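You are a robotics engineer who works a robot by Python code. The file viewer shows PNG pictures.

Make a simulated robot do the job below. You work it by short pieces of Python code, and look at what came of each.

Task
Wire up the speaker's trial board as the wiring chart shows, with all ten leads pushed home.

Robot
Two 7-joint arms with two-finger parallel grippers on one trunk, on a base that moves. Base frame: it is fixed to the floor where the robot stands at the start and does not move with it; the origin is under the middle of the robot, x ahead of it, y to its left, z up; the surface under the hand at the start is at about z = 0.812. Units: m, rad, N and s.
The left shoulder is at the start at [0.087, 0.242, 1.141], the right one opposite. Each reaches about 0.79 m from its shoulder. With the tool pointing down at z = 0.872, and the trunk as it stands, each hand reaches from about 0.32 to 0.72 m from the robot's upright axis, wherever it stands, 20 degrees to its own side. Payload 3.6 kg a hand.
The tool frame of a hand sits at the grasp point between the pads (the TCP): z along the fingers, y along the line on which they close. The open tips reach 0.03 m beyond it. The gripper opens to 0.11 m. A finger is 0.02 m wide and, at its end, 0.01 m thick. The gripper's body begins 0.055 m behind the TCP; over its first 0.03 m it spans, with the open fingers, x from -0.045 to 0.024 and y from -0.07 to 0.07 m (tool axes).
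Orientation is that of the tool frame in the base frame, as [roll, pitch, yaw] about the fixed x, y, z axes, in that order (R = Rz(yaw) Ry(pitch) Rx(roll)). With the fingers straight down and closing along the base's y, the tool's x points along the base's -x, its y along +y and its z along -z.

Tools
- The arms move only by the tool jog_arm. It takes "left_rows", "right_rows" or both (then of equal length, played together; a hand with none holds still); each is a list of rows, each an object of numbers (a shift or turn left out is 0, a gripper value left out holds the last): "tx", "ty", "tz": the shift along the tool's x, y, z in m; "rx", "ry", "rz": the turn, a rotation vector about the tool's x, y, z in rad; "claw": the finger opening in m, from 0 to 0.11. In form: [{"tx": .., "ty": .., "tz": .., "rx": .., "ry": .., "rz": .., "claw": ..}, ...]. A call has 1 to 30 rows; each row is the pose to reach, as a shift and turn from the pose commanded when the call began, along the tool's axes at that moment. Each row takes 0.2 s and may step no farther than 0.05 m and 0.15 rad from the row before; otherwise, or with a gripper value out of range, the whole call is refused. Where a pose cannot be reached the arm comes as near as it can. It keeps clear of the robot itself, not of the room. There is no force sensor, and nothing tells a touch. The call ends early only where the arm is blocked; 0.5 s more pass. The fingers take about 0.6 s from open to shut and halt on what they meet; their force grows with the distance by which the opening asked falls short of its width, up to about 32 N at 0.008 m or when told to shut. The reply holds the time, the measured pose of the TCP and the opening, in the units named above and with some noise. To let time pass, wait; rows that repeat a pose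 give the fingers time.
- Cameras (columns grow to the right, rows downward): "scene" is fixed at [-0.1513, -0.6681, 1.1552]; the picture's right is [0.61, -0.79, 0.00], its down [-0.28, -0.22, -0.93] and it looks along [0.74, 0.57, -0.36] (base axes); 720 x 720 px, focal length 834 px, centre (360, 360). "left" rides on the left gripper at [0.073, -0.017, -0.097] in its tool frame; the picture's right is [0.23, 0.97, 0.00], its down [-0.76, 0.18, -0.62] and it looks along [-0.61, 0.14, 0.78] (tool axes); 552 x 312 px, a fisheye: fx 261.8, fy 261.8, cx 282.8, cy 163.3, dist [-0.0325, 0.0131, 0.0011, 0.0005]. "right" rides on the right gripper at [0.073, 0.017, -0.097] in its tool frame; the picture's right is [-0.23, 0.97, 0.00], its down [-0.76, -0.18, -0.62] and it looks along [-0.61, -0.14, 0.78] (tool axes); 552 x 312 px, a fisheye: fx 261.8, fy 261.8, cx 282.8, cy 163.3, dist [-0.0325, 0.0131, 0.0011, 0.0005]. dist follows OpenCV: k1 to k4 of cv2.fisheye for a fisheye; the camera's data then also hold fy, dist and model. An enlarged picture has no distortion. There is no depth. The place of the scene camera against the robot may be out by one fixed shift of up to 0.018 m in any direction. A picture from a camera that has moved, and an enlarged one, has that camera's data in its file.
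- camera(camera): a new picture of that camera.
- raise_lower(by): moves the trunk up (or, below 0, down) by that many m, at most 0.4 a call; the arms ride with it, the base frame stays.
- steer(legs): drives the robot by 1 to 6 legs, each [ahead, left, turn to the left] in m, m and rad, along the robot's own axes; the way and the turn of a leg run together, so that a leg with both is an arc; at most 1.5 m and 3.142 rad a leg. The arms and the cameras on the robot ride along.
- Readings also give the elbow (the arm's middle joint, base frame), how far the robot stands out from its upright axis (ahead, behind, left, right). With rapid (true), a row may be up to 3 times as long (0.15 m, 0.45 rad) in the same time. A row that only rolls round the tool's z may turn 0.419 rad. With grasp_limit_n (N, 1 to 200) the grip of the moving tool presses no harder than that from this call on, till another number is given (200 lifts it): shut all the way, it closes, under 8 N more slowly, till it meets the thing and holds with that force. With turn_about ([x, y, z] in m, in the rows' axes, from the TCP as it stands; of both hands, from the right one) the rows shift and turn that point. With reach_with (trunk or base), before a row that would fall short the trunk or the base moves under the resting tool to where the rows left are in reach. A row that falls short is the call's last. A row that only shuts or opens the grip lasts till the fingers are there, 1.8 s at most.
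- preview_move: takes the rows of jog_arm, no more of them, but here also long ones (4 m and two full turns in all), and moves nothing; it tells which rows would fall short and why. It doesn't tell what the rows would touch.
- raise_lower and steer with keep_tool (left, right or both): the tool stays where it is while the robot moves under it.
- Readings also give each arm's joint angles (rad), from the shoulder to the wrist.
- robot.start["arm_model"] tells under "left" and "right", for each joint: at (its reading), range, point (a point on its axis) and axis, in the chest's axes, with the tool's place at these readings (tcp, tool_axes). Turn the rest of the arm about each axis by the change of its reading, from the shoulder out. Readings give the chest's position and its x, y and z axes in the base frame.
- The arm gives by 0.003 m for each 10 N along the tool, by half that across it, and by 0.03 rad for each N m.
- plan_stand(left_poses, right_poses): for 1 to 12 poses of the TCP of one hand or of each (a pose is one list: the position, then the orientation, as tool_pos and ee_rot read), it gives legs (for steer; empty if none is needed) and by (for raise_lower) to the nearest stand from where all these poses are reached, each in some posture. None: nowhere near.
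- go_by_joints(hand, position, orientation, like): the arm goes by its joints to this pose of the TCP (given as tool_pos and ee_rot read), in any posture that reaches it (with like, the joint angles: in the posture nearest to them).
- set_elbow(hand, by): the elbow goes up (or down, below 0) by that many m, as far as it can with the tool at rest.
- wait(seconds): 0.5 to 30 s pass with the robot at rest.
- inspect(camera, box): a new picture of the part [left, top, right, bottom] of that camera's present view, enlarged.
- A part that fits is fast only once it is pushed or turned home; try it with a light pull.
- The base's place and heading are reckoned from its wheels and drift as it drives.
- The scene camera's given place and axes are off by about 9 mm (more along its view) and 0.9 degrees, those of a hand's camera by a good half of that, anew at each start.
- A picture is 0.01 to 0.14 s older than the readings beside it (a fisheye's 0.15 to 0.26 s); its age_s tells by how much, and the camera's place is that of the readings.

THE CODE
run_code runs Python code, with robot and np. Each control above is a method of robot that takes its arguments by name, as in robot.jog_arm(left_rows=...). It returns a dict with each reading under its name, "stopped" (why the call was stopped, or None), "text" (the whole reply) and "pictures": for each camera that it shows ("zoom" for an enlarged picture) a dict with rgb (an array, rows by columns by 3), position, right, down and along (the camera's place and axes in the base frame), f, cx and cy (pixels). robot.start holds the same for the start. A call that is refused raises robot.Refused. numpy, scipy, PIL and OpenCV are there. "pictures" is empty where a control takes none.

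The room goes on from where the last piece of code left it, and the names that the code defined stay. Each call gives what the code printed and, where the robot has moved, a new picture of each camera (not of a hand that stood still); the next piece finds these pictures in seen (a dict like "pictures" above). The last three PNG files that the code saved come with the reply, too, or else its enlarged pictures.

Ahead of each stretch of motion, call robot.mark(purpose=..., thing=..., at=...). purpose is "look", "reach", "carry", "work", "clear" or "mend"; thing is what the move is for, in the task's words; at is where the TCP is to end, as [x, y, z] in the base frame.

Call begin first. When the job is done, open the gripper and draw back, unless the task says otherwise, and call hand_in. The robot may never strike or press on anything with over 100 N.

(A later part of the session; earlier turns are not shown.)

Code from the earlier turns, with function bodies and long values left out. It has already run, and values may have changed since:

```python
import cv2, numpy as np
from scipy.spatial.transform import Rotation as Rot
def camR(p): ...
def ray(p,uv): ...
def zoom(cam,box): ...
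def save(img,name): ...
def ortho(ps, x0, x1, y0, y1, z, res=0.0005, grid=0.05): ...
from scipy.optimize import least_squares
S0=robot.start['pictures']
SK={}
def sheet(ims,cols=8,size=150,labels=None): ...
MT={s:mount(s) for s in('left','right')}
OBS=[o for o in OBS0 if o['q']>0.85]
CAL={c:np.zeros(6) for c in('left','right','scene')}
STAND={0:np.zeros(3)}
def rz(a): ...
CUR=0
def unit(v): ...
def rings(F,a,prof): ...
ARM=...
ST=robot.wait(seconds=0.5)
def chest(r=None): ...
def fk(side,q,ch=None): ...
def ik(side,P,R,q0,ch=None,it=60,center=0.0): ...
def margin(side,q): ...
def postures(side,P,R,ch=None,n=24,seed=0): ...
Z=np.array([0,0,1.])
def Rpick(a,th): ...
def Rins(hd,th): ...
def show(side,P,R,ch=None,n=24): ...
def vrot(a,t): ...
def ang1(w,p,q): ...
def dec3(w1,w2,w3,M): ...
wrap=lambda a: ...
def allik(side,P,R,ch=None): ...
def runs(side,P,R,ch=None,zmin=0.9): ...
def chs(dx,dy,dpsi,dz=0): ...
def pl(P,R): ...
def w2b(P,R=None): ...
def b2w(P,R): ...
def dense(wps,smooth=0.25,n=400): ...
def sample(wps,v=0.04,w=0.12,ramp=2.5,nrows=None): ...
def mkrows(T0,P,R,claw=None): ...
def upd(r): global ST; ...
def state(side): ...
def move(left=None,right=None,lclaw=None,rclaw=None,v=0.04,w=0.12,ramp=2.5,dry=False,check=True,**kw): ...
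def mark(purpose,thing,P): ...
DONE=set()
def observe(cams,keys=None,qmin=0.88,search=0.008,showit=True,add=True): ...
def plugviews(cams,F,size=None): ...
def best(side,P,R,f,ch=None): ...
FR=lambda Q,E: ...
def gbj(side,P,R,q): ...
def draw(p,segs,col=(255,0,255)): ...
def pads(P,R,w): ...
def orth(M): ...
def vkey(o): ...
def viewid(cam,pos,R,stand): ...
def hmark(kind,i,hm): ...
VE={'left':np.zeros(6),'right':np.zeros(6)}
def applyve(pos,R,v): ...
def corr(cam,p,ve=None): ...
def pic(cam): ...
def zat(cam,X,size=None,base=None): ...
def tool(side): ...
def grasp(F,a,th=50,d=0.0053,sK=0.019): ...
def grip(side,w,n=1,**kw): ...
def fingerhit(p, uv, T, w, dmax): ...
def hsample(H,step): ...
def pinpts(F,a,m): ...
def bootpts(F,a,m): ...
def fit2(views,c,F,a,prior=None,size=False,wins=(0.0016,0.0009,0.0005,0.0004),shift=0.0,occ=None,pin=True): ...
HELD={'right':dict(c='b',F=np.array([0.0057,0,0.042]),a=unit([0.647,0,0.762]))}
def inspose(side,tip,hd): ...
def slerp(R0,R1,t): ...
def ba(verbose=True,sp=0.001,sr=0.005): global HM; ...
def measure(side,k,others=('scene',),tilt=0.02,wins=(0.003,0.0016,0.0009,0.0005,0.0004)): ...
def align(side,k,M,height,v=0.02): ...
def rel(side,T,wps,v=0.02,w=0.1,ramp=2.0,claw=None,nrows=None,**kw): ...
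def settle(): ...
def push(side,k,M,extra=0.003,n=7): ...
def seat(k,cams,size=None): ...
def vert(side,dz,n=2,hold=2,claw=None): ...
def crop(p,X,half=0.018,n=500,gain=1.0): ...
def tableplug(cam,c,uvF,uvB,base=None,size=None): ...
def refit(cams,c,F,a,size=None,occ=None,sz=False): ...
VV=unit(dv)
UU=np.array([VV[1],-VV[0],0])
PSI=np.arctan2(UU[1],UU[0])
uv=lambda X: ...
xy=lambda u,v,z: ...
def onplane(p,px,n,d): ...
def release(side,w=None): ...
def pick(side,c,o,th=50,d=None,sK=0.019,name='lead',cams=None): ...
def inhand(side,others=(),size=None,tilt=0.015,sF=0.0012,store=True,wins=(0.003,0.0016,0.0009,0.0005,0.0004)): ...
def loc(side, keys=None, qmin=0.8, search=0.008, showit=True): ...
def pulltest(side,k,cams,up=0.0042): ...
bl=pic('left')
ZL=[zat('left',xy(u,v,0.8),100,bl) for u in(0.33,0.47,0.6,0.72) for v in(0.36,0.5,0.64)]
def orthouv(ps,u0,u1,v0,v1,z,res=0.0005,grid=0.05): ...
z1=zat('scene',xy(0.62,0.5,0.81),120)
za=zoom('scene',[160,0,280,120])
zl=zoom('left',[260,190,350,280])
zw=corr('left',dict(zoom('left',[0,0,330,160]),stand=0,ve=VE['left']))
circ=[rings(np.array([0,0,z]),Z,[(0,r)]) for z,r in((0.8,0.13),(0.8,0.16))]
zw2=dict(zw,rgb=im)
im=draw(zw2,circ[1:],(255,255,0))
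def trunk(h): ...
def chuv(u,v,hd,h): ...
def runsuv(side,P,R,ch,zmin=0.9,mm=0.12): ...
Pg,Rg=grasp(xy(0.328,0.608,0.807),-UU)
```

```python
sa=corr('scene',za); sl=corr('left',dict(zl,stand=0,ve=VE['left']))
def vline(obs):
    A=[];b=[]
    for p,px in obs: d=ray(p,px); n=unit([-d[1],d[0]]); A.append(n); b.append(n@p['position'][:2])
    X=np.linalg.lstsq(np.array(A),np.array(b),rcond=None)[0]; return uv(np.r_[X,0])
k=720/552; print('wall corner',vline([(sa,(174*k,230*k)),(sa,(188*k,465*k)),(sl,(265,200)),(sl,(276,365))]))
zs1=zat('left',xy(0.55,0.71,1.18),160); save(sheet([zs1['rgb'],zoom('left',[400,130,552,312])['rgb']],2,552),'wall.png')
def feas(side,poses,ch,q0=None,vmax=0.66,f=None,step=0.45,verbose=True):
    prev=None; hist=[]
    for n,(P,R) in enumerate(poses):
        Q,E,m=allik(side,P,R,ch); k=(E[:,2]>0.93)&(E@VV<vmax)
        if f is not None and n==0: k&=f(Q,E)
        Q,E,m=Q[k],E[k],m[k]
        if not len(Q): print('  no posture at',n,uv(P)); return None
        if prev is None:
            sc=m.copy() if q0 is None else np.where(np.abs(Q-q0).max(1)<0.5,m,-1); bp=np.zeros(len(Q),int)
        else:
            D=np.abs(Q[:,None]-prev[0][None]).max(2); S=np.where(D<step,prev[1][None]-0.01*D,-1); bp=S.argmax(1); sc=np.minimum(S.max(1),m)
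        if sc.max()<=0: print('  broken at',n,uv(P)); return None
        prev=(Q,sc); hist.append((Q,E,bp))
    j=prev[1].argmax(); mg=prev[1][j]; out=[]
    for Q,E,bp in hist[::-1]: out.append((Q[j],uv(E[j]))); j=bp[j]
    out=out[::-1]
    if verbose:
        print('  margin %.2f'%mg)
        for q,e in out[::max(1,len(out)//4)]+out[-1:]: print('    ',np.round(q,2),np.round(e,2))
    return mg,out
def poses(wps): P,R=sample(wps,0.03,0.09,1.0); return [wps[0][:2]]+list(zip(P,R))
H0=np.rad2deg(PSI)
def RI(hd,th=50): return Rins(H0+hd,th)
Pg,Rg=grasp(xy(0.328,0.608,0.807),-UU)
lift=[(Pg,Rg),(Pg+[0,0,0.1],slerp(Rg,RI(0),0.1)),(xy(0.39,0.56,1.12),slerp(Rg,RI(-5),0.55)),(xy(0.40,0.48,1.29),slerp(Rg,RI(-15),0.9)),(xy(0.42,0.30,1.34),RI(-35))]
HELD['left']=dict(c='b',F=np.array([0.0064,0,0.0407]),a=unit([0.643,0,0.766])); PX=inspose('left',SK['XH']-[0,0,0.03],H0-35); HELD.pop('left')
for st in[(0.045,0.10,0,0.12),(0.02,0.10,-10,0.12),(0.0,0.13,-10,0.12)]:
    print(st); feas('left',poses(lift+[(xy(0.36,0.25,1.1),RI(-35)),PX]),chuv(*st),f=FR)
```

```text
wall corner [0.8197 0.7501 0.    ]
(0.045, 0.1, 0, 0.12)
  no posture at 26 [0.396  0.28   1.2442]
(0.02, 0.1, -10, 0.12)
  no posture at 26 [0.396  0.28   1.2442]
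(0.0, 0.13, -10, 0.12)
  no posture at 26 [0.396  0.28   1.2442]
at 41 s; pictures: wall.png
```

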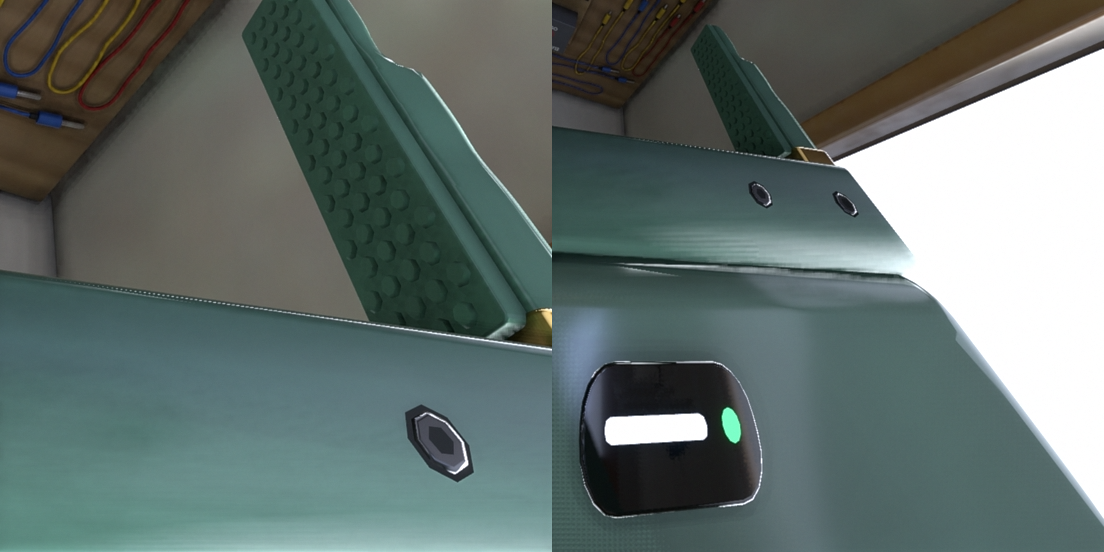

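```python
zq=corr('left',dict(zoom('left',[400,130,552,312]),stand=0,ve=VE['left'])); s0=corr('scene',S0['scene'])
def uline(obs):
    A=[];b=[]
    for p,px in obs: d=uv(ray(p,px))[1:]; n=unit([-d[1],d[0]]); A.append(n); b.append(n@uv(p['position'])[1:])
    return np.linalg.lstsq(np.array(A),np.array(b),rcond=None)[0]
print('sill lower edge',uline([(zq,(248,122)),(zq,(458,0)),(s0,(85,25))]))
def insP(c,k,hd,dz=0.0,th=50):
    R=RI(hd,th); F=np.array([0.0064,0,0.0407]); return SK[k]+[0,0,dz]-R@F,R
for hd in(-50,-70):
  for uu in(0.44,0.49):
    lift=[(Pg,Rg),(Pg+[0,0,0.1],slerp(Rg,RI(0),0.1)),(xy(0.40,0.56,1.12),slerp(Rg,RI(-15),0.5)),(xy(uu,0.46,1.27),slerp(Rg,RI(-35),0.85)),(xy(uu,0.28,1.33),RI(hd))]
    for st in[(0.045,0.10,0,0.12),(0.02,0.12,-10,0.12)]:
        print(hd,uu,st); feas('left',poses(lift+[(xy(uu-0.03,0.22,1.1),RI(hd)),insP('b','XH',-45)]),chuv(*st),f=FR)
```

```text
sill lower edge [0.6891 1.1663]
-50 0.44 (0.045, 0.1, 0, 0.12)
  no posture at 30 [0.4144 0.2277 1.1371]
-50 0.44 (0.02, 0.12, -10, 0.12)
  no posture at 29 [0.4183 0.2361 1.1649]
-50 0.49 (0.045, 0.1, 0, 0.12)
  margin 0.11
     [ 0.97  0.83 -1.48  0.73  2.32 -2.3   0.74] [0.28 0.55 1.12]
     [ 1.91  1.48 -1.79  1.86  2.47 -2.18  1.02] [0.16 0.65 1.27]
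     [ 2.35  1.23 -1.76  1.93  2.45 -1.65  0.61] [0.2  0.63 1.34]
     [ 2.1   0.97 -2.02  2.36  1.49 -0.86  0.9 ] [0.28 0.58 1.34]
     [ 1.37  0.45 -2.23  2.18  0.38 -1.19  1.92] [0.37 0.46 1.16]
     [ 1.37  0.45 -2.23  2.18  0.38 -1.19  1.92] [0.37 0.46 1.16]
-50 0.49 (0.02, 0.12, -10, 0.12)
  margin 0.06
     [ 0.72  1.02 -1.17  0.89  2.31 -2.31  0.84] [0.28 0.58 1.12]
     [ 0.62  1.8  -0.65  1.94  2.44 -1.9   0.86] [0.16 0.65 1.32]
     [ 1.72  1.37 -0.97  2.    2.46 -1.98  0.89] [0.25 0.63 1.28]
     [ 2.35  1.08 -2.3   2.41  1.42 -0.83  1.01] [0.3  0.58 1.35]
     [ 1.39  0.53 -2.27  2.21  0.38 -1.26  2.07] [0.4  0.44 1.17]
     [ 1.39  0.53 -2.27  2.21  0.38 -1.26  2.07] [0.4  0.44 1.17]
-70 0.44 (0.045, 0.1, 0, 0.12)
  margin 0.06
     [ 0.97  0.83 -1.48  0.73  2.32 -2.3   0.74] [0.28 0.55 1.12]
     [ 1.93  1.49 -1.81  1.87  2.47 -2.18  1.02] [0.15 0.65 1.27]
     [ 2.21  1.38 -1.53  2.05  2.56 -1.82  0.66] [0.17 0.64 1.31]
     [ 2.18  1.11 -1.95  2.36  2.04 -0.91  0.22] [0.24 0.61 1.33]
     [ 1.06  0.64 -1.84  2.22  0.5  -1.21  1.47] [0.31 0.51 1.11]
     [ 0.99  0.61 -1.82  2.18  0.46 -1.23  1.48] [0.31 0.5  1.09]
-70 0.44 (0.02, 0.12, -10, 0.12)
  margin 0.01
     [ 0.72  1.02 -1.17  0.89  2.31 -2.31  0.84] [0.28 0.58 1.12]
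     [ 0.66  1.81 -0.68  1.95  2.43 -1.9   0.86] [0.16 0.65 1.32]
     [ 1.26  1.5  -0.47  2.11  2.61 -2.04  0.88] [0.21 0.65 1.27]
     [ 2.03  1.3  -1.76  2.42  1.98 -1.07  0.38] [0.27 0.62 1.3 ]
     [ 0.95  0.75 -1.72  2.25  0.48 -1.28  1.52] [0.33 0.51 1.1 ]
     [ 0.89  0.72 -1.69  2.21  0.44 -1.3   1.53] [0.32 0.5  1.08]
-70 0.49 (0.045, 0.1, 0, 0.12)
  margin 0.18
     [ 0.97  0.83 -1.48  0.73  2.32 -2.3   0.74] [0.28 0.55 1.12]
     [ 1.95  1.48 -1.82  1.86  2.47 -2.17  1.02] [0.15 0.65 1.27]
     [ 1.76  1.22 -1.06  1.88  2.5  -1.95  0.69] [0.23 0.63 1.29]
     [ 1.89  1.05 -1.69  2.19  2.05 -1.03  0.18] [0.27 0.6  1.3 ]
     [ 1.06  0.64 -1.84  2.21  0.5  -1.2   1.46] [0.31 0.5  1.11]
     [ 0.99  0.61 -1.82  2.18  0.46 -1.23  1.48] [0.31 0.5  1.09]
-70 0.49 (0.02, 0.12, -10, 0.12)
  margin 0.13
     [ 0.72  1.02 -1.17  0.89  2.31 -2.31  0.84] [0.28 0.58 1.12]
     [ 0.62  1.81 -0.64  1.94  2.44 -1.89  0.86] [0.16 0.65 1.32]
     [ 1.7   1.4  -0.98  1.95  2.52 -1.99  0.77] [0.24 0.63 1.28]
     [ 1.77  1.23 -1.53  2.25  2.   -1.12  0.29] [0.29 0.61 1.28]
     [ 0.88  0.75 -1.65  2.24  0.49 -1.28  1.46] [0.32 0.51 1.09]
     [ 0.83  0.72 -1.63  2.21  0.45 -1.3   1.48] [0.31 0.5  1.07]
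at 41 s; pictures: 431_zoom.png
```

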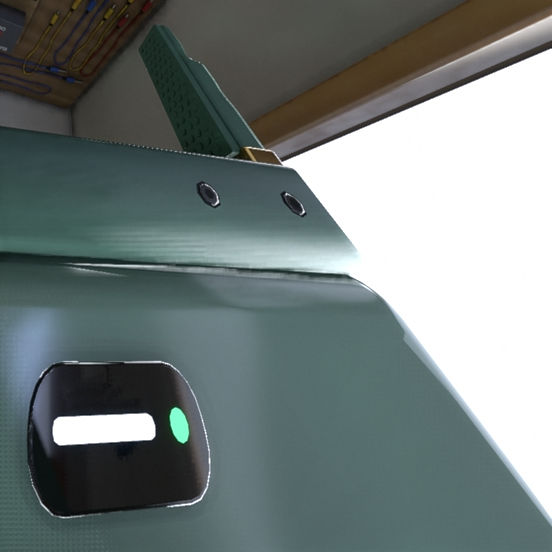

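```python
import io,contextlib
def quiet(f,*a,**k):
    with contextlib.redirect_stdout(io.StringIO()): return f(*a,**k)
def liftpath(Pg,Rg,top=(0.48,0.27,1.33),hd=-65):
    g=uv(Pg)
    return [(Pg,Rg),(Pg+[0,0,0.1],slerp(Rg,RI(0),0.1)),(xy(g[0]*0.6+top[0]*0.4,min(g[1]-0.04,0.56),1.11),slerp(Rg,RI(-15),0.5)),(xy(top[0],0.46,1.27),slerp(Rg,RI(-35),0.85)),(xy(*top),RI(hd))]
PP=poses(liftpath(Pg,Rg)+[(xy(0.46,0.21,1.1),RI(-65)),insP('b','XH',-55)])
PR_=poses([(xy(0.40,0.0,1.05),RI(25,60)),(xy(0.50,0.17,1.02),RI(25,60)),(xy(0.47,0.11,0.95),RI(15,60)),insP('b','TW',15,th=60)])
for u0 in(0.04,0.08):
  for v0 in(0.0,0.05):
    for hd in(-20,-10,0):
      for h in(0.06,0.12):
        ch=chuv(u0,v0,hd,h); a=quiet(feas,'left',PP,ch,f=FR); b=quiet(feas,'right',PR_,ch,f=FR)
        sh=uv(ch[0]+ch[1]@ARM['left']['pt'][1])
        if a: print(u0,v0,hd,h,'L %.2f'%a[0],'R',b and round(b[0],2),'shoulder',np.round(sh,2),'q4 pick %.2f'%a[1][0][0][3])
```

```text
Traceback (most recent call last):
  File "code45", line 14, in <module>
    ch=chuv(u0,v0,hd,h); a=quiet(feas,'left',PP,ch,f=FR); b=quiet(feas,'right',PR_,ch,f=FR)
                           ~~~~~^^^^^^^^^^^^^^^^^^^^^^^^
TypeError: quiet() got multiple values for argument 'f'
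at 41 s; pictures: none, as the robot has not moved
```

```python
def quiet(fn,*a,**k):
    with contextlib.redirect_stdout(io.StringIO()): return fn(*a,**k)
for u0 in(0.04,0.08):
  for v0 in(0.0,0.05):
    for hd in(-20,-10,0):
      for h in(0.06,0.12):
        ch=chuv(u0,v0,hd,h); a=quiet(feas,'left',PP,ch,f=FR); b=quiet(feas,'right',PR_,ch,f=FR)
        sh=uv(ch[0]+ch[1]@ARM['left']['pt'][1])
        if a: print(u0,v0,hd,h,'L %.2f'%a[0],'R',b and round(b[0],2),'shoulder',np.round(sh,2),'q4 pick %.2f'%a[1][0][0][3])
```

```text
0.04 0.0 0 0.06 L 0.04 R 0.16 shoulder [0.11 0.24 1.2 ] q4 pick 0.47
0.04 0.05 -10 0.12 L 0.05 R 0.23 shoulder [0.13 0.28 1.26] q4 pick 0.63
0.04 0.05 0 0.06 L 0.04 R 0.04 shoulder [0.11 0.29 1.2 ] q4 pick 0.88
0.08 0.05 0 0.12 L 0.05 R None shoulder [0.13 0.29 1.26] q4 pick 0.72
at 41 s; pictures: none, as the robot has not moved
```

```python
def profile(side,PPs,ch,f=FR):
    for n,(P,R) in enumerate(PPs):
        if n%2: continue
        Q,E,m=allik(side,P,R,ch); k=f(Q,E)&(E[:,2]>0.93) if len(Q) else np.zeros(0,bool)
        if not k.any(): print(n,np.round(uv(P),2),'-'); continue
        j=m[k].argmax(); print(n,np.round(uv(P),2),'m %.2f n %d'%(m[k][j],k.sum()),np.round(Q[k][j],2),np.round(uv(E[k][j]),2))
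FL=lambda Q,E:(Q[:,5]<0)&(Q[:,4]>-0.5)&(Q[:,2]<1.0)&(Q[:,6]>-1)
profile('left',PP,chuv(0.04,0.05,-10,0.12),FL)
```

```text
0 [0.36 0.61 0.83] m 0.59 n 60 [ 0.71  1.01 -1.15  0.63  2.19 -2.25  0.53] [0.3  0.5  1.12]
2 [0.36 0.61 0.87] m 0.58 n 25 [ 0.63  1.21 -1.04  0.99  2.28 -2.28  0.7 ] [0.26 0.54 1.16]
4 [0.37 0.6  0.93] m 0.51 n 29 [ 0.34  1.39 -0.66  1.29  2.35 -2.32  0.83] [0.23 0.57 1.2 ]
6 [0.38 0.59 0.98] m 0.49 n 32 [ 1.67  1.61 -1.95  1.51  2.37 -2.14  0.77] [0.2  0.58 1.25]
8 [0.39 0.58 1.03] m 0.48 n 36 [ 1.1   1.73 -1.26  1.67  2.38 -2.06  0.73] [0.17 0.59 1.28]
10 [0.41 0.56 1.08] m 0.46 n 33 [ 1.04  1.82 -1.07  1.78  2.41 -1.98  0.68] [0.15 0.59 1.3 ]
12 [0.42 0.54 1.13] m 0.42 n 31 [ 1.01  1.88 -0.92  1.85  2.44 -1.9   0.61] [0.14 0.59 1.32]
14 [0.44 0.52 1.18] m 0.37 n 30 [ 1.07  1.88 -0.81  1.88  2.49 -1.89  0.58] [0.14 0.59 1.32]
16 [0.46 0.49 1.22] m 0.33 n 27 [ 1.08  1.85 -0.68  1.9   2.53 -1.88  0.54] [0.14 0.59 1.32]
18 [0.47 0.45 1.25] m 0.29 n 26 [ 1.06  1.79 -0.53  1.91  2.57 -1.87  0.51] [0.16 0.59 1.31]
20 [0.48 0.41 1.28] m 0.26 n 25 [ 0.93  1.7  -0.28  1.94  2.6  -1.88  0.51] [0.18 0.59 1.3 ]
22 [0.48 0.36 1.3 ] m 0.23 n 24 [ 0.02  1.64  0.7   1.97  2.63 -1.85  0.48] [0.21 0.58 1.3 ]
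24 [0.48 0.31 1.3 ] m 0.26 n 25 [ 1.83  1.44 -1.07  2.02  2.6  -1.82  0.47] [0.25 0.57 1.29]
26 [0.47 0.26 1.27] m 0.37 n 31 [ 1.1   1.23 -0.33  2.14  2.48 -1.91  0.58] [0.29 0.55 1.23]
28 [0.47 0.24 1.22] m 0.25 n 36 [-0.36  1.73  0.75  2.26  2.32 -1.19  0.14] [0.24 0.57 1.32]
30 [0.46 0.22 1.16] m 0.16 n 40 [-0.67  1.7   0.88  2.35  2.07 -1.04  0.18] [0.24 0.57 1.3 ]
32 [0.45 0.21 1.1 ] m 0.10 n 44 [-0.85  1.74  0.84  2.42  1.75 -0.85  0.27] [0.26 0.57 1.29]
34 [0.44 0.19 1.05] m 0.06 n 50 [-1.08  1.81  0.84  2.45  1.32 -0.71  0.53] [0.28 0.56 1.28]
36 [0.42 0.17 1.  ] m 0.05 n 57 [-1.07  2.04  0.55  2.46  0.59 -0.58  1.19] [0.33 0.52 1.3 ]
38 [0.4  0.16 0.94] m 0.09 n 52 [-0.17 -0.01  0.07  2.42  1.23 -2.05 -0.02] [0.08 0.29 0.95]
40 [0.38 0.14 0.89] m 0.18 n 50 [-0.32  0.01 -0.04  2.33  0.97 -1.68 -0.2 ] [0.04 0.3  0.96]
at 41 s; pictures: none, as the robot has not moved
```

```python
P0,R0=tool('right'); Rr=Rins(50,55); Pr=np.array([0.42,-0.05,1.07])
wps=[(P0-0.04*R0[:,2],R0),(np.array([0.355,-0.04,0.99]),slerp(R0,Rr,0.55)),(Pr,Rr)]
if move(right=wps,dry=True) is None: pass
ch=chuv(0.04,0.05,-10,0.12)
feas('left',poses(liftpath(Pg,Rg,(0.48,0.30,1.33),-70)+[(xy(0.49,0.33,1.05),RI(-70)),(xy(0.43,0.19,0.96),RI(-70)),insP('b','XH',-65)]),ch,f=FR)
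```

```text
rows 10 PREVIEW: every row is in reach
  margin 0.14
     [ 0.71  1.01 -1.15  0.63  2.19 -2.25  0.53] [0.3  0.5  1.12]
     [ 0.96  1.87 -0.95  1.82  2.43 -1.91  0.63] [0.15 0.59 1.32]
     [ 1.91  1.55 -1.15  1.91  2.67 -2.    0.5 ] [0.22 0.58 1.28]
     [ 0.13  0.79  0.33  2.12  2.16 -2.07  0.07] [0.21 0.5  1.05]
     [-0.28 -0.05  0.03  2.26  1.11 -1.8  -0.38] [0.05 0.28 0.96]
at 41 s; pictures: scene
```

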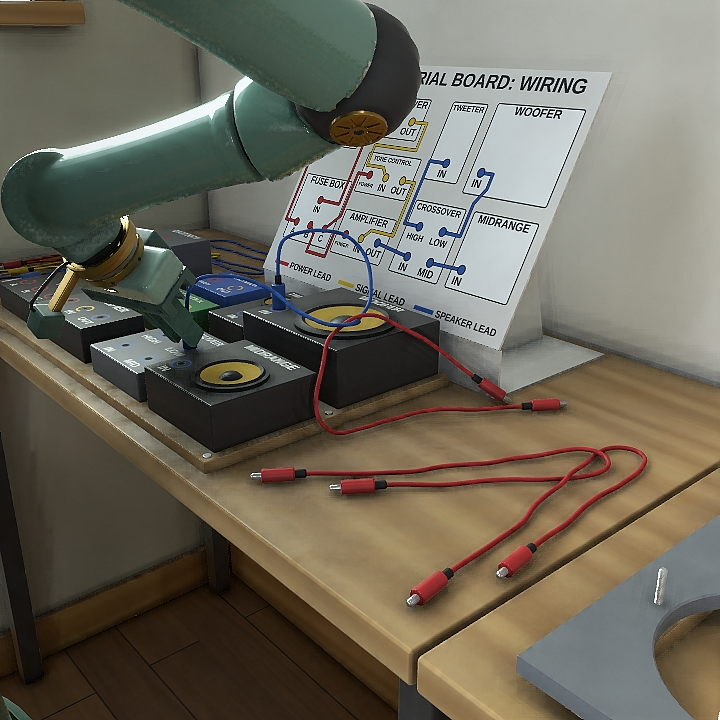

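```python
mark('clear','blue speaker lead',Pr); release('right'); VE['right']*=0
r=move(right=wps,rclaw=([0,0.5,1],[0.024,0.024,0.05]))
def basepose():
    cp,cR=chest(); psi=np.arctan2(-cR[0,1],cR[1,1]); b=np.array(ST['robot x, y, heading']); P,R=b2w(np.array([b[0]-0.003,b[1]-0.0018,0]),rz(psi))
    return P,np.arctan2(R[1,0],R[0,0])
def drive(u,v,hd,**kw):
    global CUR
    P,psi=basepose(); th=wrap(PSI+np.deg2rad(hd)-psi); d=(rz(psi).T@(xy(u,v,0)-P))[:2]
    V=np.eye(2) if abs(th)<1e-6 else np.array([[np.sin(th),np.cos(th)-1],[1-np.cos(th),np.sin(th)]])/th; l=np.linalg.solve(V,d)
    r=upd(robot.steer(legs=[[float(l[0]),float(l[1]),float(th)]],**kw)); n=max(STAND)+1; STAND[n]=STAND[CUR].copy(); CUR=n
    for s in VE: VE[s]=np.zeros(6)
    P,psi=basepose(); print('leg',l,th,'now',uv(P),np.rad2deg(psi-PSI)); return r
def register(cams=('left','right'),search=0.016,keys=None,qmin=0.85):
    # the base's drift, from the rings that the hand cameras see
    for s in VE: VE[s]=np.zeros(6)
    o=observe(cams,keys,qmin=qmin,search=search,add=False)
    if len(o)<2: print('too few rings'); return o
    s0=STAND[CUR].copy(); vids=sorted({x['vid'] for x in o})
    def res(x):
        out=[]
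        for j,vid in enumerate(vids):
            oo=[y for y in o if y['vid']==vid]; side=oo[0]['cam']; C=CAL[side]; v=x[3+6*j:9+6*j]; X=np.array([SK[y['k']] for y in oo])@rz(x[2]).T+[x[0],x[1],0]; pos,R=oo[0]['pos'],oo[0]['R']; lv=R@(MT[side][1].T@(-MT[side][0]))
            d=X-pos-v[:3]; d=d-np.cross(v[3:],d); c=(d@R-C[:3])@Rot.from_rotvec(C[3:]).as_matrix(); n=np.linalg.norm(c,axis=1,keepdims=True)
            out+=[((c/n-np.array([y['d'] for y in oo]))*n/0.00015).ravel(),(v[:3]+np.cross(v[3:],lv))/0.001,v[3:]/0.003]
        return np.concatenate(out+[(x[:3]-s0)/[0.015,0.015,0.03]])
    sol=least_squares(res,np.r_[s0,np.zeros(6*len(vids))],loss='soft_l1',f_scale=2,x_scale=0.001); STAND[CUR]=sol.x[:3].copy()
    for j,vid in enumerate(vids): VE[[y for y in o if y['vid']==vid][0]['cam']]=sol.x[3+6*j:9+6*j].copy()
    print('stand',STAND[CUR],'rings',len(o),'cost %.1f'%sol.cost,{s:np.round(VE[s]*1000,1) for s in cams}); return o
mark('reach','blue speaker lead on the left',Pg)
r=drive(0.04,0.05,-10); print(r['text']); settle(); o=register()
```

```text
right grip 0.0244
right P [ 0.4191 -0.0501  1.0687] z [ 0.3761  0.4401 -0.8154] grip 0.0501 q [1.876, 0.651, -1.944, 2.234, 1.309, -0.986, 1.211] elb [0.3114, -0.4103, 1.3083]
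   err mm [-0.8677 -0.0874 -1.2881] rot mrad [ 4.1229 -5.2583 -7.0988]
leg [0.041  0.0497] -0.38002542634337555 now [0.0371 0.0503 0.    ] -10.726575176695835
t: 45.9
left_tool_pos: [0.4829, 0.2283, 1.25]
left_ee_rot: [3.14, -0.002, 2.752]
left_grip_width: 0.1099
left_joint angles: [0.155, 2.445, 0.099, 2.128, 2.864, -1.515, 0.88]
left_elbow: [0.2783, 0.4245, 1.5014]
right_tool_pos: [0.4184, -0.1669, 1.068]
right_ee_rot: [-3.141, 0.62, -2.669]
right_grip_width: 0.0501
right_joint angles: [1.874, 0.653, -1.944, 2.236, 1.306, -0.988, 1.213]
right_elbow: [0.1833, -0.454, 1.3084]
trunk travel left (down, up): [-0.377, 0.386]
robot x, y, heading: [0.0496, 0.0435, -0.393]
stands out: [0.461, 0.308, 0.515, 0.48]
chest position: [0.0806, 0.0277, 1.2625]
chest axes: [[0.9203, -0.3812, -0.0881], [0.3827, 0.9239, 0.0001], [0.0813, -0.0338, 0.9961]]
stand [ 0.0012  0.0009 -0.0089] rings 15 cost 3.3 {'left': array([ 0.6, -0. , -0. , -0.2, -0.3,  2.4]), 'right': array([-0.6, -0.2, -0.4,  0.7,  1.6,  0.1])}
at 46 s; pictures: scene, right, left, rings.png
```

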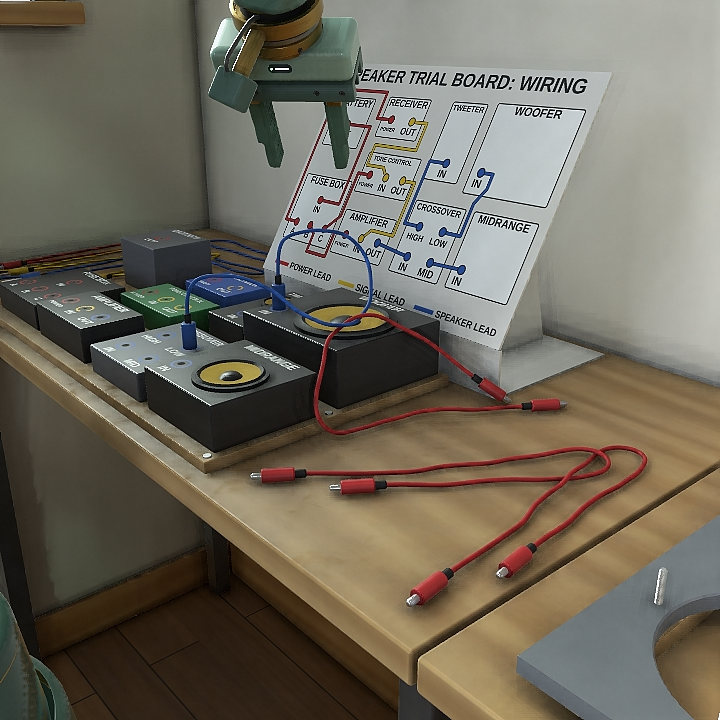

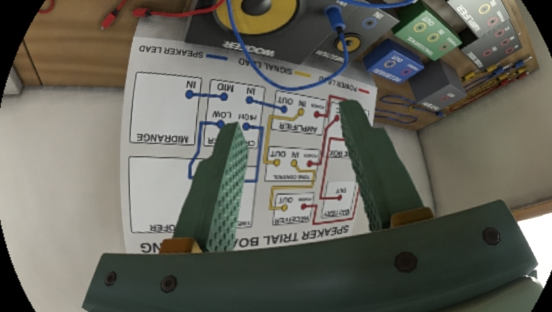

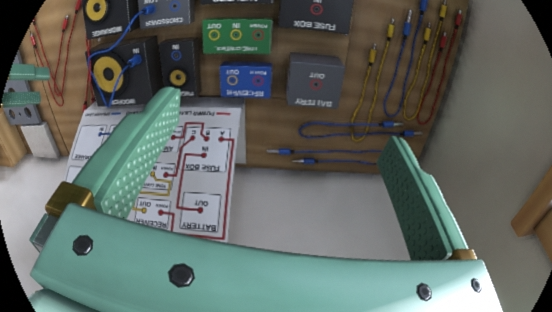

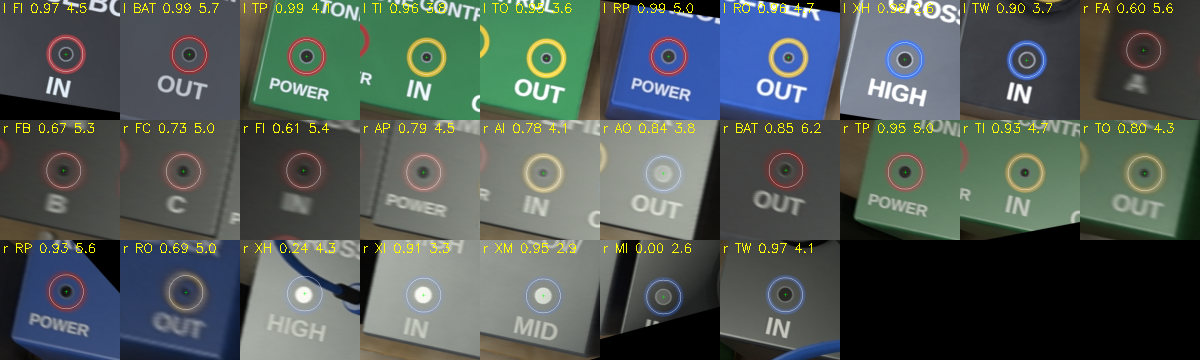

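```python
OBS.extend(o)
Pg,Rg=grasp(xy(0.328,0.608,0.807),-UU); P0,R0=tool('left')
wps=[(xy(0.39,0.56,1.03),slerp(R0,Rg,0.65)),(Pg+[0,0,0.04],Rg)]
mark('reach','blue speaker lead on the left',Pg)
r=move(left=wps,lclaw=([0,0.7],[0.11,0.027]))
if r:
    settle(); print(uv(b2w(ST['left_elbow'],np.eye(3))[0])); o=loc('left'); OBS.extend(o); VE['left']*=0
    B2b=refit(['left'],'b',xy(0.328,0.608,0.807),-UU,size=120); T=tool('left'); print(uv(B2b['F']))
    z2=zat('left',T[0]+T[1]@[0,0,0.02],130); save(sheet(B2b['vis']+[draw(z2,pads(*T,ST['left_grip_width']+0.0015))],2,560),'fit.png')
```

```text
left P [0.4846 0.5042 0.9208] z [-0.6806  0.1471 -0.7178] grip 0.0274 q [-1.182, 2.07, 0.089, 1.22, 2.754, -1.623, 0.291] elb [0.4369, 0.4364, 1.2826]
   err mm [  4.8351 -16.8704  52.3355] rot mrad [-33.4169 -97.6275 -18.9134]
[0.3329 0.5205 1.2818]
loc ['FA', 'FB', 'FC', 'FI'] [ 0.4  0.7  0.8 -0.7 -1.3  1.4] res [0.04 0.01 0.02 0.05]
b [0.4441 0.5268 0.8071] [-0.9786  0.2056 -0.0093] yaw 168.1 ['147/0.07']
[0.3272 0.6064 0.8071]
at 50 s; pictures: scene, left, rings.png, fit.png
```

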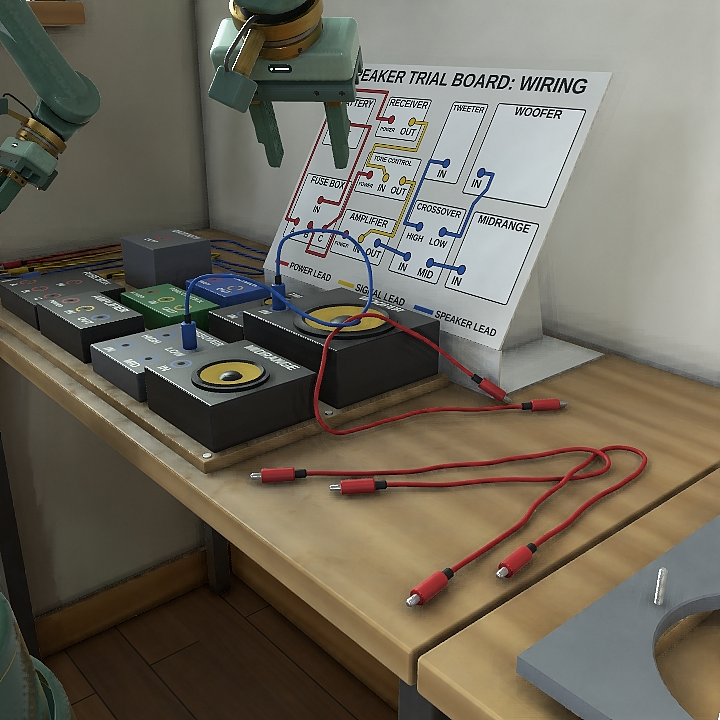

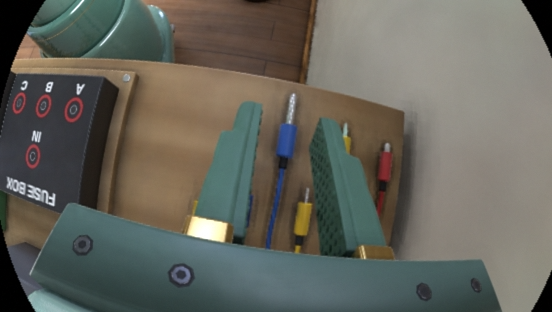

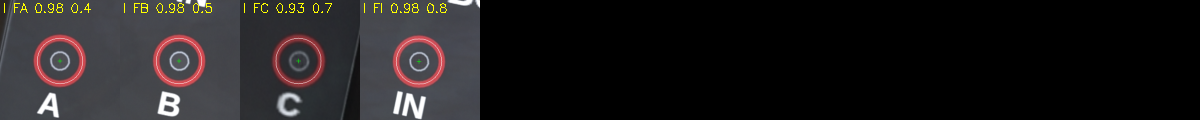

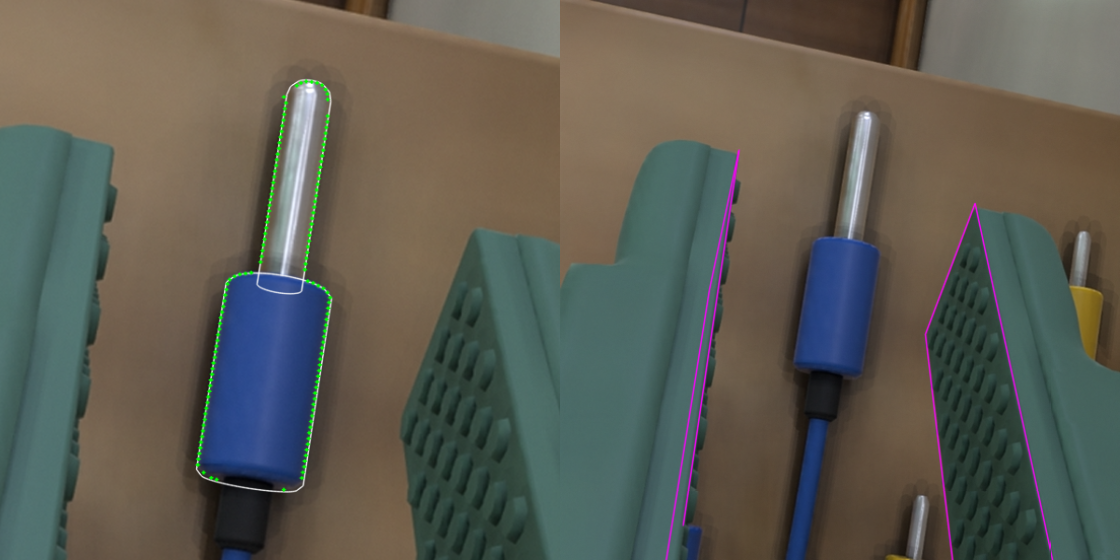

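```python
print(r['text']); print(ST['left_joint angles'],ST['left_tool_pos'])
T=tool('left'); print(T[0])
o=fit2(plugviews(['left'],B2b['F'],120),'b',B2b['F'],B2b['a'],prior=lambda F,a:[a[2]/0.01]); print(uv(o['F']),o['info']); save(o['vis'][0],'fit.png')
def wch():
    cp,cR=chest(); return b2w(cp,cR)
Q,E,m=allik('left',*T,wch()); k=(Q[:,5]<0)
for q,e,mm in zip(Q[k],E[k],m[k]): print(np.round(q,2),np.round(uv(e),2),round(mm,2))
print(robot.preview_move(left_rows=mkrows(T,[Pg],[Rg]))['text'])
```

```text
t: 49.6
left_tool_pos: [0.4898, 0.5019, 0.9215]
left_ee_rot: [-3.126, -0.771, 2.896]
left_grip_width: 0.0274
left_joint angles: [-1.182, 2.07, 0.089, 1.22, 2.754, -1.623, 0.291]
left_elbow: [0.4369, 0.4364, 1.2826]
left hand out of reach, approached as far as the arm can: row 13 (row 13: joint 1 at its end (1 is at the shoulder); short by 0.027 m and 0.052 rad)
right_tool_pos: [0.4171, -0.1654, 1.0694]
right_ee_rot: [-3.139, 0.62, -2.669]
right_grip_width: 0.0501
right_joint angles: [1.866, 0.651, -1.946, 2.232, 1.295, -0.984, 1.213]
right_elbow: [0.1828, -0.4535, 1.3091]
left joints allow a turn about the tool's z of: [3.316, -2.793]
trunk travel left (down, up): [-0.377, 0.386]
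robot x, y, heading: [0.0494, 0.0434, -0.393]
stands out: [0.461, 0.308, 0.669, 0.479]
chest position: [0.0801, 0.0301, 1.2669]
chest axes: [[0.9206, -0.3809, -0.0862], [0.3823, 0.924, -0.0004], [0.0798, -0.0326, 0.9963]]
[-1.18, 2.068, 0.091, 1.222, 2.752, -1.623, 0.291] [0.4899, 0.5017, 0.9216]
[0.484  0.504  0.9209]
[0.326  0.607  0.8028] ['156/0.03']
[ 0.27  1.21 -0.4   1.21  2.47 -2.77  1.15] [0.23 0.55 1.15] 0.09
[ 0.31  1.23 -0.48  1.21  2.44 -2.68  1.08] [0.23 0.56 1.16] 0.18
[ 0.35  1.26 -0.57  1.21  2.42 -2.6   1.02] [0.24 0.56 1.17] 0.26
[ 0.41  1.28 -0.67  1.21  2.41 -2.53  0.97] [0.24 0.56 1.17] 0.33
[ 0.48  1.3  -0.78  1.21  2.41 -2.47  0.93] [0.24 0.56 1.18] 0.39
[ 0.56  1.32 -0.9   1.21  2.4  -2.41  0.89] [0.25 0.56 1.19] 0.45
[ 0.66  1.34 -1.04  1.21  2.41 -2.35  0.85] [0.25 0.56 1.19] 0.46
[ 0.78  1.35 -1.2   1.21  2.41 -2.3   0.81] [0.25 0.56 1.2 ] 0.45
[ 0.91  1.36 -1.37  1.21  2.42 -2.25  0.78] [0.26 0.56 1.21] 0.44
[ 1.05  1.36 -1.55  1.21  2.43 -2.2   0.74] [0.26 0.56 1.21] 0.43
[ 1.19  1.36 -1.73  1.21  2.44 -2.15  0.71] [0.27 0.56 1.22] 0.42
[ 1.32  1.36 -1.9   1.21  2.46 -2.1   0.68] [0.27 0.56 1.23] 0.41
[ 1.44  1.34 -2.06  1.21  2.47 -2.05  0.65] [0.27 0.56 1.23] 0.39
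[ 1.54  1.33 -2.21  1.21  2.49 -2.01  0.62] [0.28 0.56 1.24] 0.36
[ 1.63  1.31 -2.34  1.21  2.51 -1.97  0.58] [0.28 0.55 1.24] 0.23
[ 1.7   1.29 -2.45  1.21  2.53 -1.92  0.55] [0.29 0.55 1.25] 0.12
[ 1.76  1.27 -2.55  1.21  2.55 -1.88  0.52] [0.29 0.55 1.25] 0.02
[ 1.76  0.56  2.54  1.21 -2.64 -1.35 -0.36] [0.42 0.41 1.27] 0.02
[ 1.74  0.54  2.51  1.21 -2.58 -1.36 -0.4 ] [0.42 0.41 1.26] 0.05
[ 1.72  0.52  2.48  1.21 -2.52 -1.37 -0.43] [0.42 0.4  1.26] 0.09
[ 1.7   0.49  2.44  1.21 -2.46 -1.38 -0.46] [0.42 0.39 1.25] 0.12
[ 1.68  0.47  2.41  1.21 -2.4  -1.39 -0.48] [0.43 0.39 1.25] 0.16
[ 1.66  0.45  2.38  1.21 -2.35 -1.4  -0.51] [0.43 0.38 1.24] 0.19
[ 1.63  0.43  2.34  1.21 -2.29 -1.42 -0.53] [0.43 0.38 1.24] 0.22
[ 1.61  0.41  2.31  1.21 -2.23 -1.44 -0.56] [0.43 0.37 1.23] 0.26
[ 1.59  0.39  2.27  1.21 -2.17 -1.46 -0.58] [0.43 0.37 1.23] 0.29
[ 1.56  0.37  2.24  1.21 -2.11 -1.48 -0.6 ] [0.43 0.36 1.22] 0.33
[ 1.54  0.36  2.2   1.21 -2.05 -1.5  -0.61] [0.43 0.36 1.21] 0.36
[ 1.51  0.34  2.17  1.21 -1.99 -1.53 -0.63] [0.43 0.35 1.21] 0.4
[ 1.49  0.32  2.13  1.21 -1.93 -1.55 -0.64] [0.43 0.35 1.2 ] 0.43
[ 1.46  0.31  2.1   1.21 -1.87 -1.58 -0.65] [0.43 0.35 1.2 ] 0.47
[ 1.44  0.3   2.06  1.21 -1.81 -1.61 -0.66] [0.43 0.34 1.19] 0.51
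[ 1.41  0.28  2.02  1.21 -1.75 -1.64 -0.67] [0.43 0.34 1.18] 0.54
[ 1.38  0.27  1.99  1.21 -1.69 -1.67 -0.68] [0.43 0.34 1.17] 0.58
[ 1.36  0.26  1.95  1.21 -1.63 -1.71 -0.68] [0.43 0.33 1.17] 0.62
[ 1.33  0.25  1.91  1.21 -1.57 -1.74 -0.68] [0.42 0.33 1.16] 0.65
[ 1.3   0.24  1.88  1.21 -1.51 -1.78 -0.68] [0.42 0.33 1.15] 0.64
[ 1.27  0.23  1.84  1.21 -1.45 -1.82 -0.68] [0.42 0.33 1.15] 0.63
[ 1.24  0.23  1.8   1.21 -1.39 -1.85 -0.67] [0.42 0.33 1.14] 0.63
[ 1.21  0.22  1.76  1.21 -1.33 -1.89 -0.66] [0.41 0.33 1.13] 0.62
[ 1.19  0.21  1.73  1.21 -1.27 -1.94 -0.65] [0.41 0.33 1.13] 0.62
[ 1.16  0.21  1.69  1.21 -1.2  -1.98 -0.64] [0.41 0.33 1.12] 0.61
[ 1.13  0.21  1.65  1.21 -1.14 -2.02 -0.63] [0.4  0.33 1.11] 0.61
[ 1.1   0.21  1.61  1.21 -1.07 -2.07 -0.61] [0.4  0.33 1.11] 0.61
[ 1.07  0.2   1.58  1.21 -1.   -2.11 -0.59] [0.39 0.33 1.1 ] 0.61
[ 1.04  0.21  1.54  1.21 -0.93 -2.16 -0.56] [0.39 0.33 1.09] 0.61
[ 1.01  0.21  1.5   1.21 -0.86 -2.21 -0.54] [0.39 0.33 1.09] 0.61
[ 0.98  0.21  1.46  1.21 -0.79 -2.26 -0.51] [0.38 0.33 1.08] 0.6
[ 0.95  0.21  1.42  1.21 -0.71 -2.31 -0.47] [0.38 0.33 1.07] 0.55
[ 0.92  0.22  1.39  1.21 -0.63 -2.37 -0.43] [0.37 0.33 1.07] 0.49
[ 0.89  0.22  1.35  1.21 -0.54 -2.43 -0.39] [0.37 0.34 1.06] 0.44
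[ 0.87  0.23  1.31  1.21 -0.46 -2.49 -0.34] [0.36 0.34 1.06] 0.37
[ 0.84  0.24  1.27  1.21 -0.36 -2.55 -0.28] [0.36 0.34 1.05] 0.31
[ 0.81  0.25  1.24  1.21 -0.26 -2.62 -0.22] [0.35 0.34 1.05] 0.24
[ 0.78  0.26  1.2   1.21 -0.14 -2.7  -0.14] [0.35 0.35 1.05] 0.16
[ 0.75  0.27  1.16  1.21 -0.01 -2.8  -0.05] [0.34 0.35 1.04] 0.07
left hand would fall short: row 1 (row 1: joint 1 at its end (1 is at the shoulder); short by 0.094 m and 0.105 rad; another posture of the arm reaches the last pose; with reach_with the robot looks for a place from which the rows are in reach)
at 50 s; pictures: scene, fit.png
```

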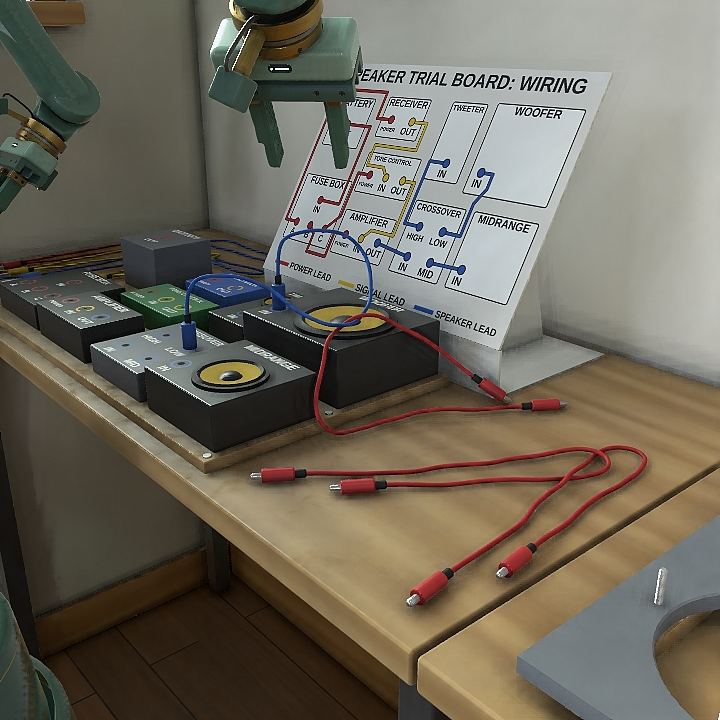

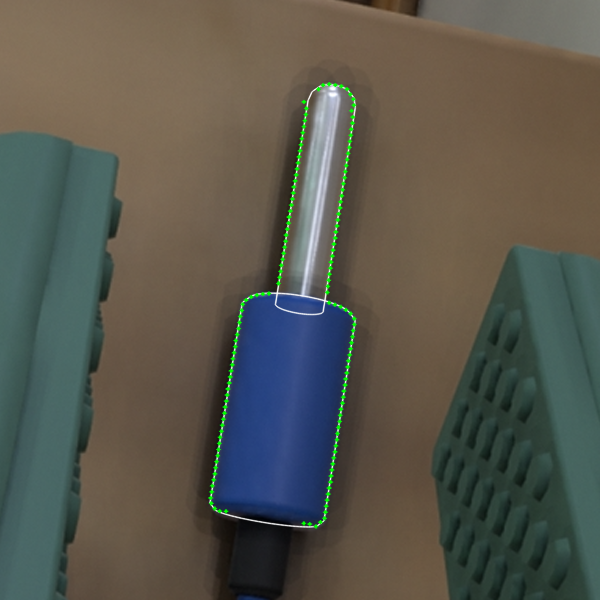

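```python
def jsim(side,q0,q1,n=9):
    for t in np.linspace(0,1,n):
        p,Rq,pts,_=fk(side,q0+(q1-q0)*t,wch()); print(np.round(uv(p),3),np.round(uv(Rq[:,2]),2),'wrist',np.round(uv(pts[5]),3),'elbow',np.round(uv(pts[3]),3))
q0=np.array(ST['left_joint angles']); Pg,Rg=grasp(B2b['F'],B2b['a'])
for dz in(0.08,):
    Q,E,m=allik('left',Pg+[0,0,dz],Rg,wch()); k=FR(Q,E)&(m>0.3)
    for q1 in Q[k][[0,k.sum()//2,-1]]: print(dz,q1); jsim('left',q0,q1)
```

```text
0.08 [ 0.6222  1.2426 -0.9717  1.0371  2.4439 -2.5405  0.908 ]
[0.37  0.593 0.923] [-0.7   0.01 -0.72] wrist [0.502 0.591 1.06 ] elbow [0.332 0.521 1.283]
[0.354 0.636 0.96 ] [-0.68 -0.01 -0.73] wrist [0.484 0.637 1.099] elbow [0.299 0.543 1.3  ]
[0.329 0.664 0.98 ] [-0.68 -0.04 -0.73] wrist [0.459 0.673 1.118] elbow [0.266 0.561 1.303]
[0.303 0.678 0.982] [-0.69 -0.09 -0.72] wrist [0.434 0.696 1.118] elbow [0.237 0.574 1.291]
[0.285 0.679 0.97 ] [-0.7  -0.14 -0.7 ] wrist [0.419 0.705 1.102] elbow [0.217 0.581 1.269]
[0.28  0.669 0.95 ] [-0.72 -0.16 -0.67] wrist [0.418 0.7   1.078] elbow [0.209 0.582 1.241]
[0.291 0.652 0.929] [-0.75 -0.15 -0.65] wrist [0.433 0.68  1.053] elbow [0.214 0.577 1.211]
[0.319 0.63  0.914] [-0.76 -0.1  -0.64] wrist [0.464 0.648 1.035] elbow [0.231 0.566 1.185]
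[0.363 0.606 0.909] [-0.77  0.   -0.64] wrist [0.508 0.606 1.031] elbow [0.26  0.549 1.168]
0.08 [ 1.0153  1.2797 -1.577   1.0371  2.4843 -2.284   0.7265]
[0.37  0.593 0.923] [-0.7   0.01 -0.72] wrist [0.502 0.591 1.06 ] elbow [0.332 0.521 1.283]
[0.349 0.645 0.964] [-0.68 -0.   -0.74] wrist [0.477 0.646 1.104] elbow [0.297 0.543 1.306]
[0.316 0.678 0.983] [-0.67 -0.05 -0.74] wrist [0.443 0.687 1.124] elbow [0.26  0.562 1.31 ]
[0.283 0.69  0.979] [-0.67 -0.11 -0.73] wrist [0.411 0.712 1.118] elbow [0.23  0.575 1.298]
[0.263 0.686 0.96 ] [-0.68 -0.17 -0.71] wrist [0.393 0.719 1.094] elbow [0.211 0.583 1.274]
[0.26  0.669 0.934] [-0.71 -0.21 -0.68] wrist [0.394 0.708 1.063] elbow [0.207 0.583 1.245]
[0.277 0.647 0.912] [-0.74 -0.19 -0.65] wrist [0.417 0.683 1.035] elbow [0.218 0.577 1.218]
[0.313 0.624 0.901] [-0.76 -0.12 -0.64] wrist [0.457 0.647 1.022] elbow [0.243 0.565 1.199]
[0.363 0.606 0.909] [-0.77  0.   -0.64] wrist [0.508 0.606 1.031] elbow [0.277 0.549 1.195]
0.08 [ 1.3394  1.2545 -2.0707  1.0371  2.5546 -2.1124  0.6017]
[0.37  0.593 0.923] [-0.7   0.01 -0.72] wrist [0.502 0.591 1.06 ] elbow [0.332 0.521 1.283]
[0.342 0.653 0.966] [-0.67 -0.01 -0.74] wrist [0.469 0.655 1.108] elbow [0.293 0.545 1.309]
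[0.3   0.686 0.981] [-0.66 -0.08 -0.75] wrist [0.425 0.701 1.123] elbow [0.253 0.565 1.313]
[0.261 0.694 0.969] [-0.66 -0.16 -0.74] wrist [0.386 0.724 1.109] elbow [0.221 0.578 1.297]
[0.239 0.681 0.941] [-0.67 -0.23 -0.71] wrist [0.366 0.725 1.075] elbow [0.204 0.584 1.269]
[0.241 0.657 0.911] [-0.7  -0.27 -0.67] wrist [0.373 0.708 1.038] elbow [0.206 0.583 1.238]
[0.265 0.631 0.89 ] [-0.73 -0.24 -0.64] wrist [0.404 0.677 1.011] elbow [0.225 0.574 1.214]
[0.307 0.612 0.887] [-0.76 -0.15 -0.63] wrist [0.452 0.641 1.007] elbow [0.257 0.561 1.204]
[0.363 0.606 0.909] [-0.77  0.   -0.64] wrist [0.508 0.606 1.031] elbow [0.293 0.544 1.214]
at 50 s; pictures: none, as the robot has not moved
```

```python
res=[]
for tu in(0.28,0.33):
  for tv in(0.42,0.47,0.52):
    for tz in(0.96,1.02):
        Pt=xy(tu,tv,tz); Q,E,m=allik('left',Pt,Rg,wch()); k=FR(Q,E)&(m>0.2)
        for q1 in Q[k][::2]:
            tr=[fk('left',q0+(q1-q0)*t,wch()) for t in np.linspace(0,1,9)]
            res.append((max(x[2][5]@VV for x in tr),max(x[0]@VV for x in tr),min(x[0][2] for x in tr),tu,tv,tz,q1))
res.sort(key=lambda x:x[0])
seen_=set()
for x in res:
    if x[3:6] not in seen_: seen_.add(x[3:6]); print(np.round(x[:6],3),np.round(x[6],2))
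```

```text
[0.591 0.593 0.923 0.28  0.42  0.96 ] [-0.86  2.08 -0.    2.    2.57 -1.47  0.89]
[0.591 0.593 0.923 0.28  0.47  0.96 ] [-0.68  1.79 -0.03  1.91  2.51 -1.84  1.02]
[0.591 0.593 0.923 0.28  0.47  1.02 ] [-0.16  1.85 -0.41  2.01  2.66 -2.    1.11]
[0.591 0.593 0.923 0.28  0.52  0.96 ] [-0.48  1.78 -0.26  1.79  2.51 -1.88  0.87]
[0.591 0.593 0.923 0.28  0.52  1.02 ] [-0.01  1.86 -0.6   1.89  2.64 -2.03  0.96]
[0.642 0.618 0.923 0.33  0.42  0.96 ] [ 1.26  1.37 -1.73  1.83  2.66 -2.22  1.41]
[0.643 0.622 0.923 0.33  0.52  0.96 ] [ 0.69  1.47 -1.12  1.62  2.65 -2.44  1.24]
[0.644 0.622 0.923 0.33  0.47  0.96 ] [ 1.04  1.44 -1.49  1.74  2.66 -2.34  1.33]
at 50 s; pictures: none, as the robot has not moved
```

```python
def clearance(side,q,ch=None):
    p,R,pts,_=fk(side,q,ch or wch()); t=np.linspace(0,1,8)[:,None]
    S=np.vstack([pts[3]+(pts[5]-pts[3])*t,[pts[5]+R[:,2]*0.05]]+[[p+R@[x,y,z]] for x in(-0.04,0.02) for y in(-0.065,0.065) for z in(-0.055,-0.11)]+[[p+R@[0.085,0,-0.115]]])
    rad=np.r_[0.065,0.055,0.05,0.045,0.045,0.045,0.055,0.06,0.04,np.zeros(8),0.025]; U=np.c_[S@UU,S@VV,S[:,2]]
    sill=np.sqrt(np.maximum(U[:,0]-0.60,0)**2+np.maximum(0.685-U[:,1],0)**2+np.maximum(np.abs(U[:,2]-1.185)-0.022,0)**2)
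    return (np.minimum(np.minimum(0.75-U[:,1],0.82-U[:,0]),sill)-rad).min()
res=[]
for tu in(0.31,0.33,0.35):
  for tv in(0.36,0.42,0.48):
    for tz in(0.93,0.96):
        Pt=xy(tu,tv,tz); Q,E,m=allik('left',Pt,Rg,wch()); k=FR(Q,E)&(m>0.15)&(Q[:,1]<1.5)
        for q1 in Q[k]:
            qs=[q0+(q1-q0)*t for t in np.linspace(0,1,9)]
            res.append((min(clearance('left',q) for q in qs),min(fk('left',q,wch())[0][2] for q in qs),tu,tv,tz,q1))
res.sort(key=lambda x:-x[0]); seen_=set(); print('now',clearance('left',q0))
for x in res:
    if x[2:5] not in seen_: seen_.add(x[2:5]); print(np.round(x[:5],3),np.round(x[5],2))
```

```text
now 0.07098342431508878
[0.041 0.923 0.31  0.48  0.96 ] [ 0.11  1.43 -0.5   1.79  2.69 -2.5   1.45]
[0.04  0.923 0.31  0.42  0.93 ] [ 0.19  1.23 -0.54  1.83  2.71 -2.63  1.74]
[0.039 0.923 0.31  0.36  0.93 ] [ 0.41  1.16 -0.79  1.91  2.68 -2.52  1.84]
[0.039 0.923 0.31  0.48  0.93 ] [ 0.04  1.31 -0.41  1.72  2.65 -2.6   1.51]
[0.035 0.923 0.31  0.36  0.96 ] [ 0.64  1.26 -1.01  1.97  2.71 -2.4   1.79]
[0.035 0.923 0.31  0.42  0.96 ] [ 0.48  1.38 -0.88  1.9   2.69 -2.42  1.6 ]
[0.029 0.921 0.33  0.36  0.93 ] [ 0.61  1.16 -0.98  1.83  2.67 -2.45  1.76]
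[0.029 0.923 0.33  0.42  0.93 ] [ 0.43  1.25 -0.79  1.76  2.69 -2.55  1.65]
[0.026 0.923 0.33  0.48  0.93 ] [ 0.26  1.3  -0.61  1.65  2.67 -2.61  1.51]
[0.022 0.917 0.35  0.36  0.93 ] [ 0.71  1.13 -1.06  1.76  2.71 -2.48  1.75]
[0.02  0.923 0.33  0.36  0.96 ] [ 1.    1.26 -1.4   1.9   2.69 -2.28  1.65]
[0.018 0.923 0.33  0.42  0.96 ] [ 0.87  1.36 -1.28  1.83  2.7  -2.37  1.53]
[0.017 0.923 0.35  0.42  0.93 ] [ 0.67  1.24 -1.05  1.68  2.68 -2.49  1.57]
[0.013 0.923 0.35  0.48  0.93 ] [ 0.46  1.28 -0.8   1.57  2.7  -2.63  1.5 ]
[0.012 0.923 0.33  0.48  0.96 ] [ 0.7   1.43 -1.11  1.71  2.68 -2.43  1.38]
[0.011 0.923 0.35  0.36  0.96 ] [ 1.19  1.22 -1.6   1.82  2.71 -2.24  1.58]
[0.005 0.923 0.35  0.42  0.96 ] [ 1.16  1.32 -1.58  1.75  2.71 -2.32  1.46]
[-0.008  0.923  0.35   0.48   0.96 ] [ 1.14  1.39 -1.58  1.64  2.69 -2.38  1.31]
at 50 s; pictures: none, as the robot has not moved
```

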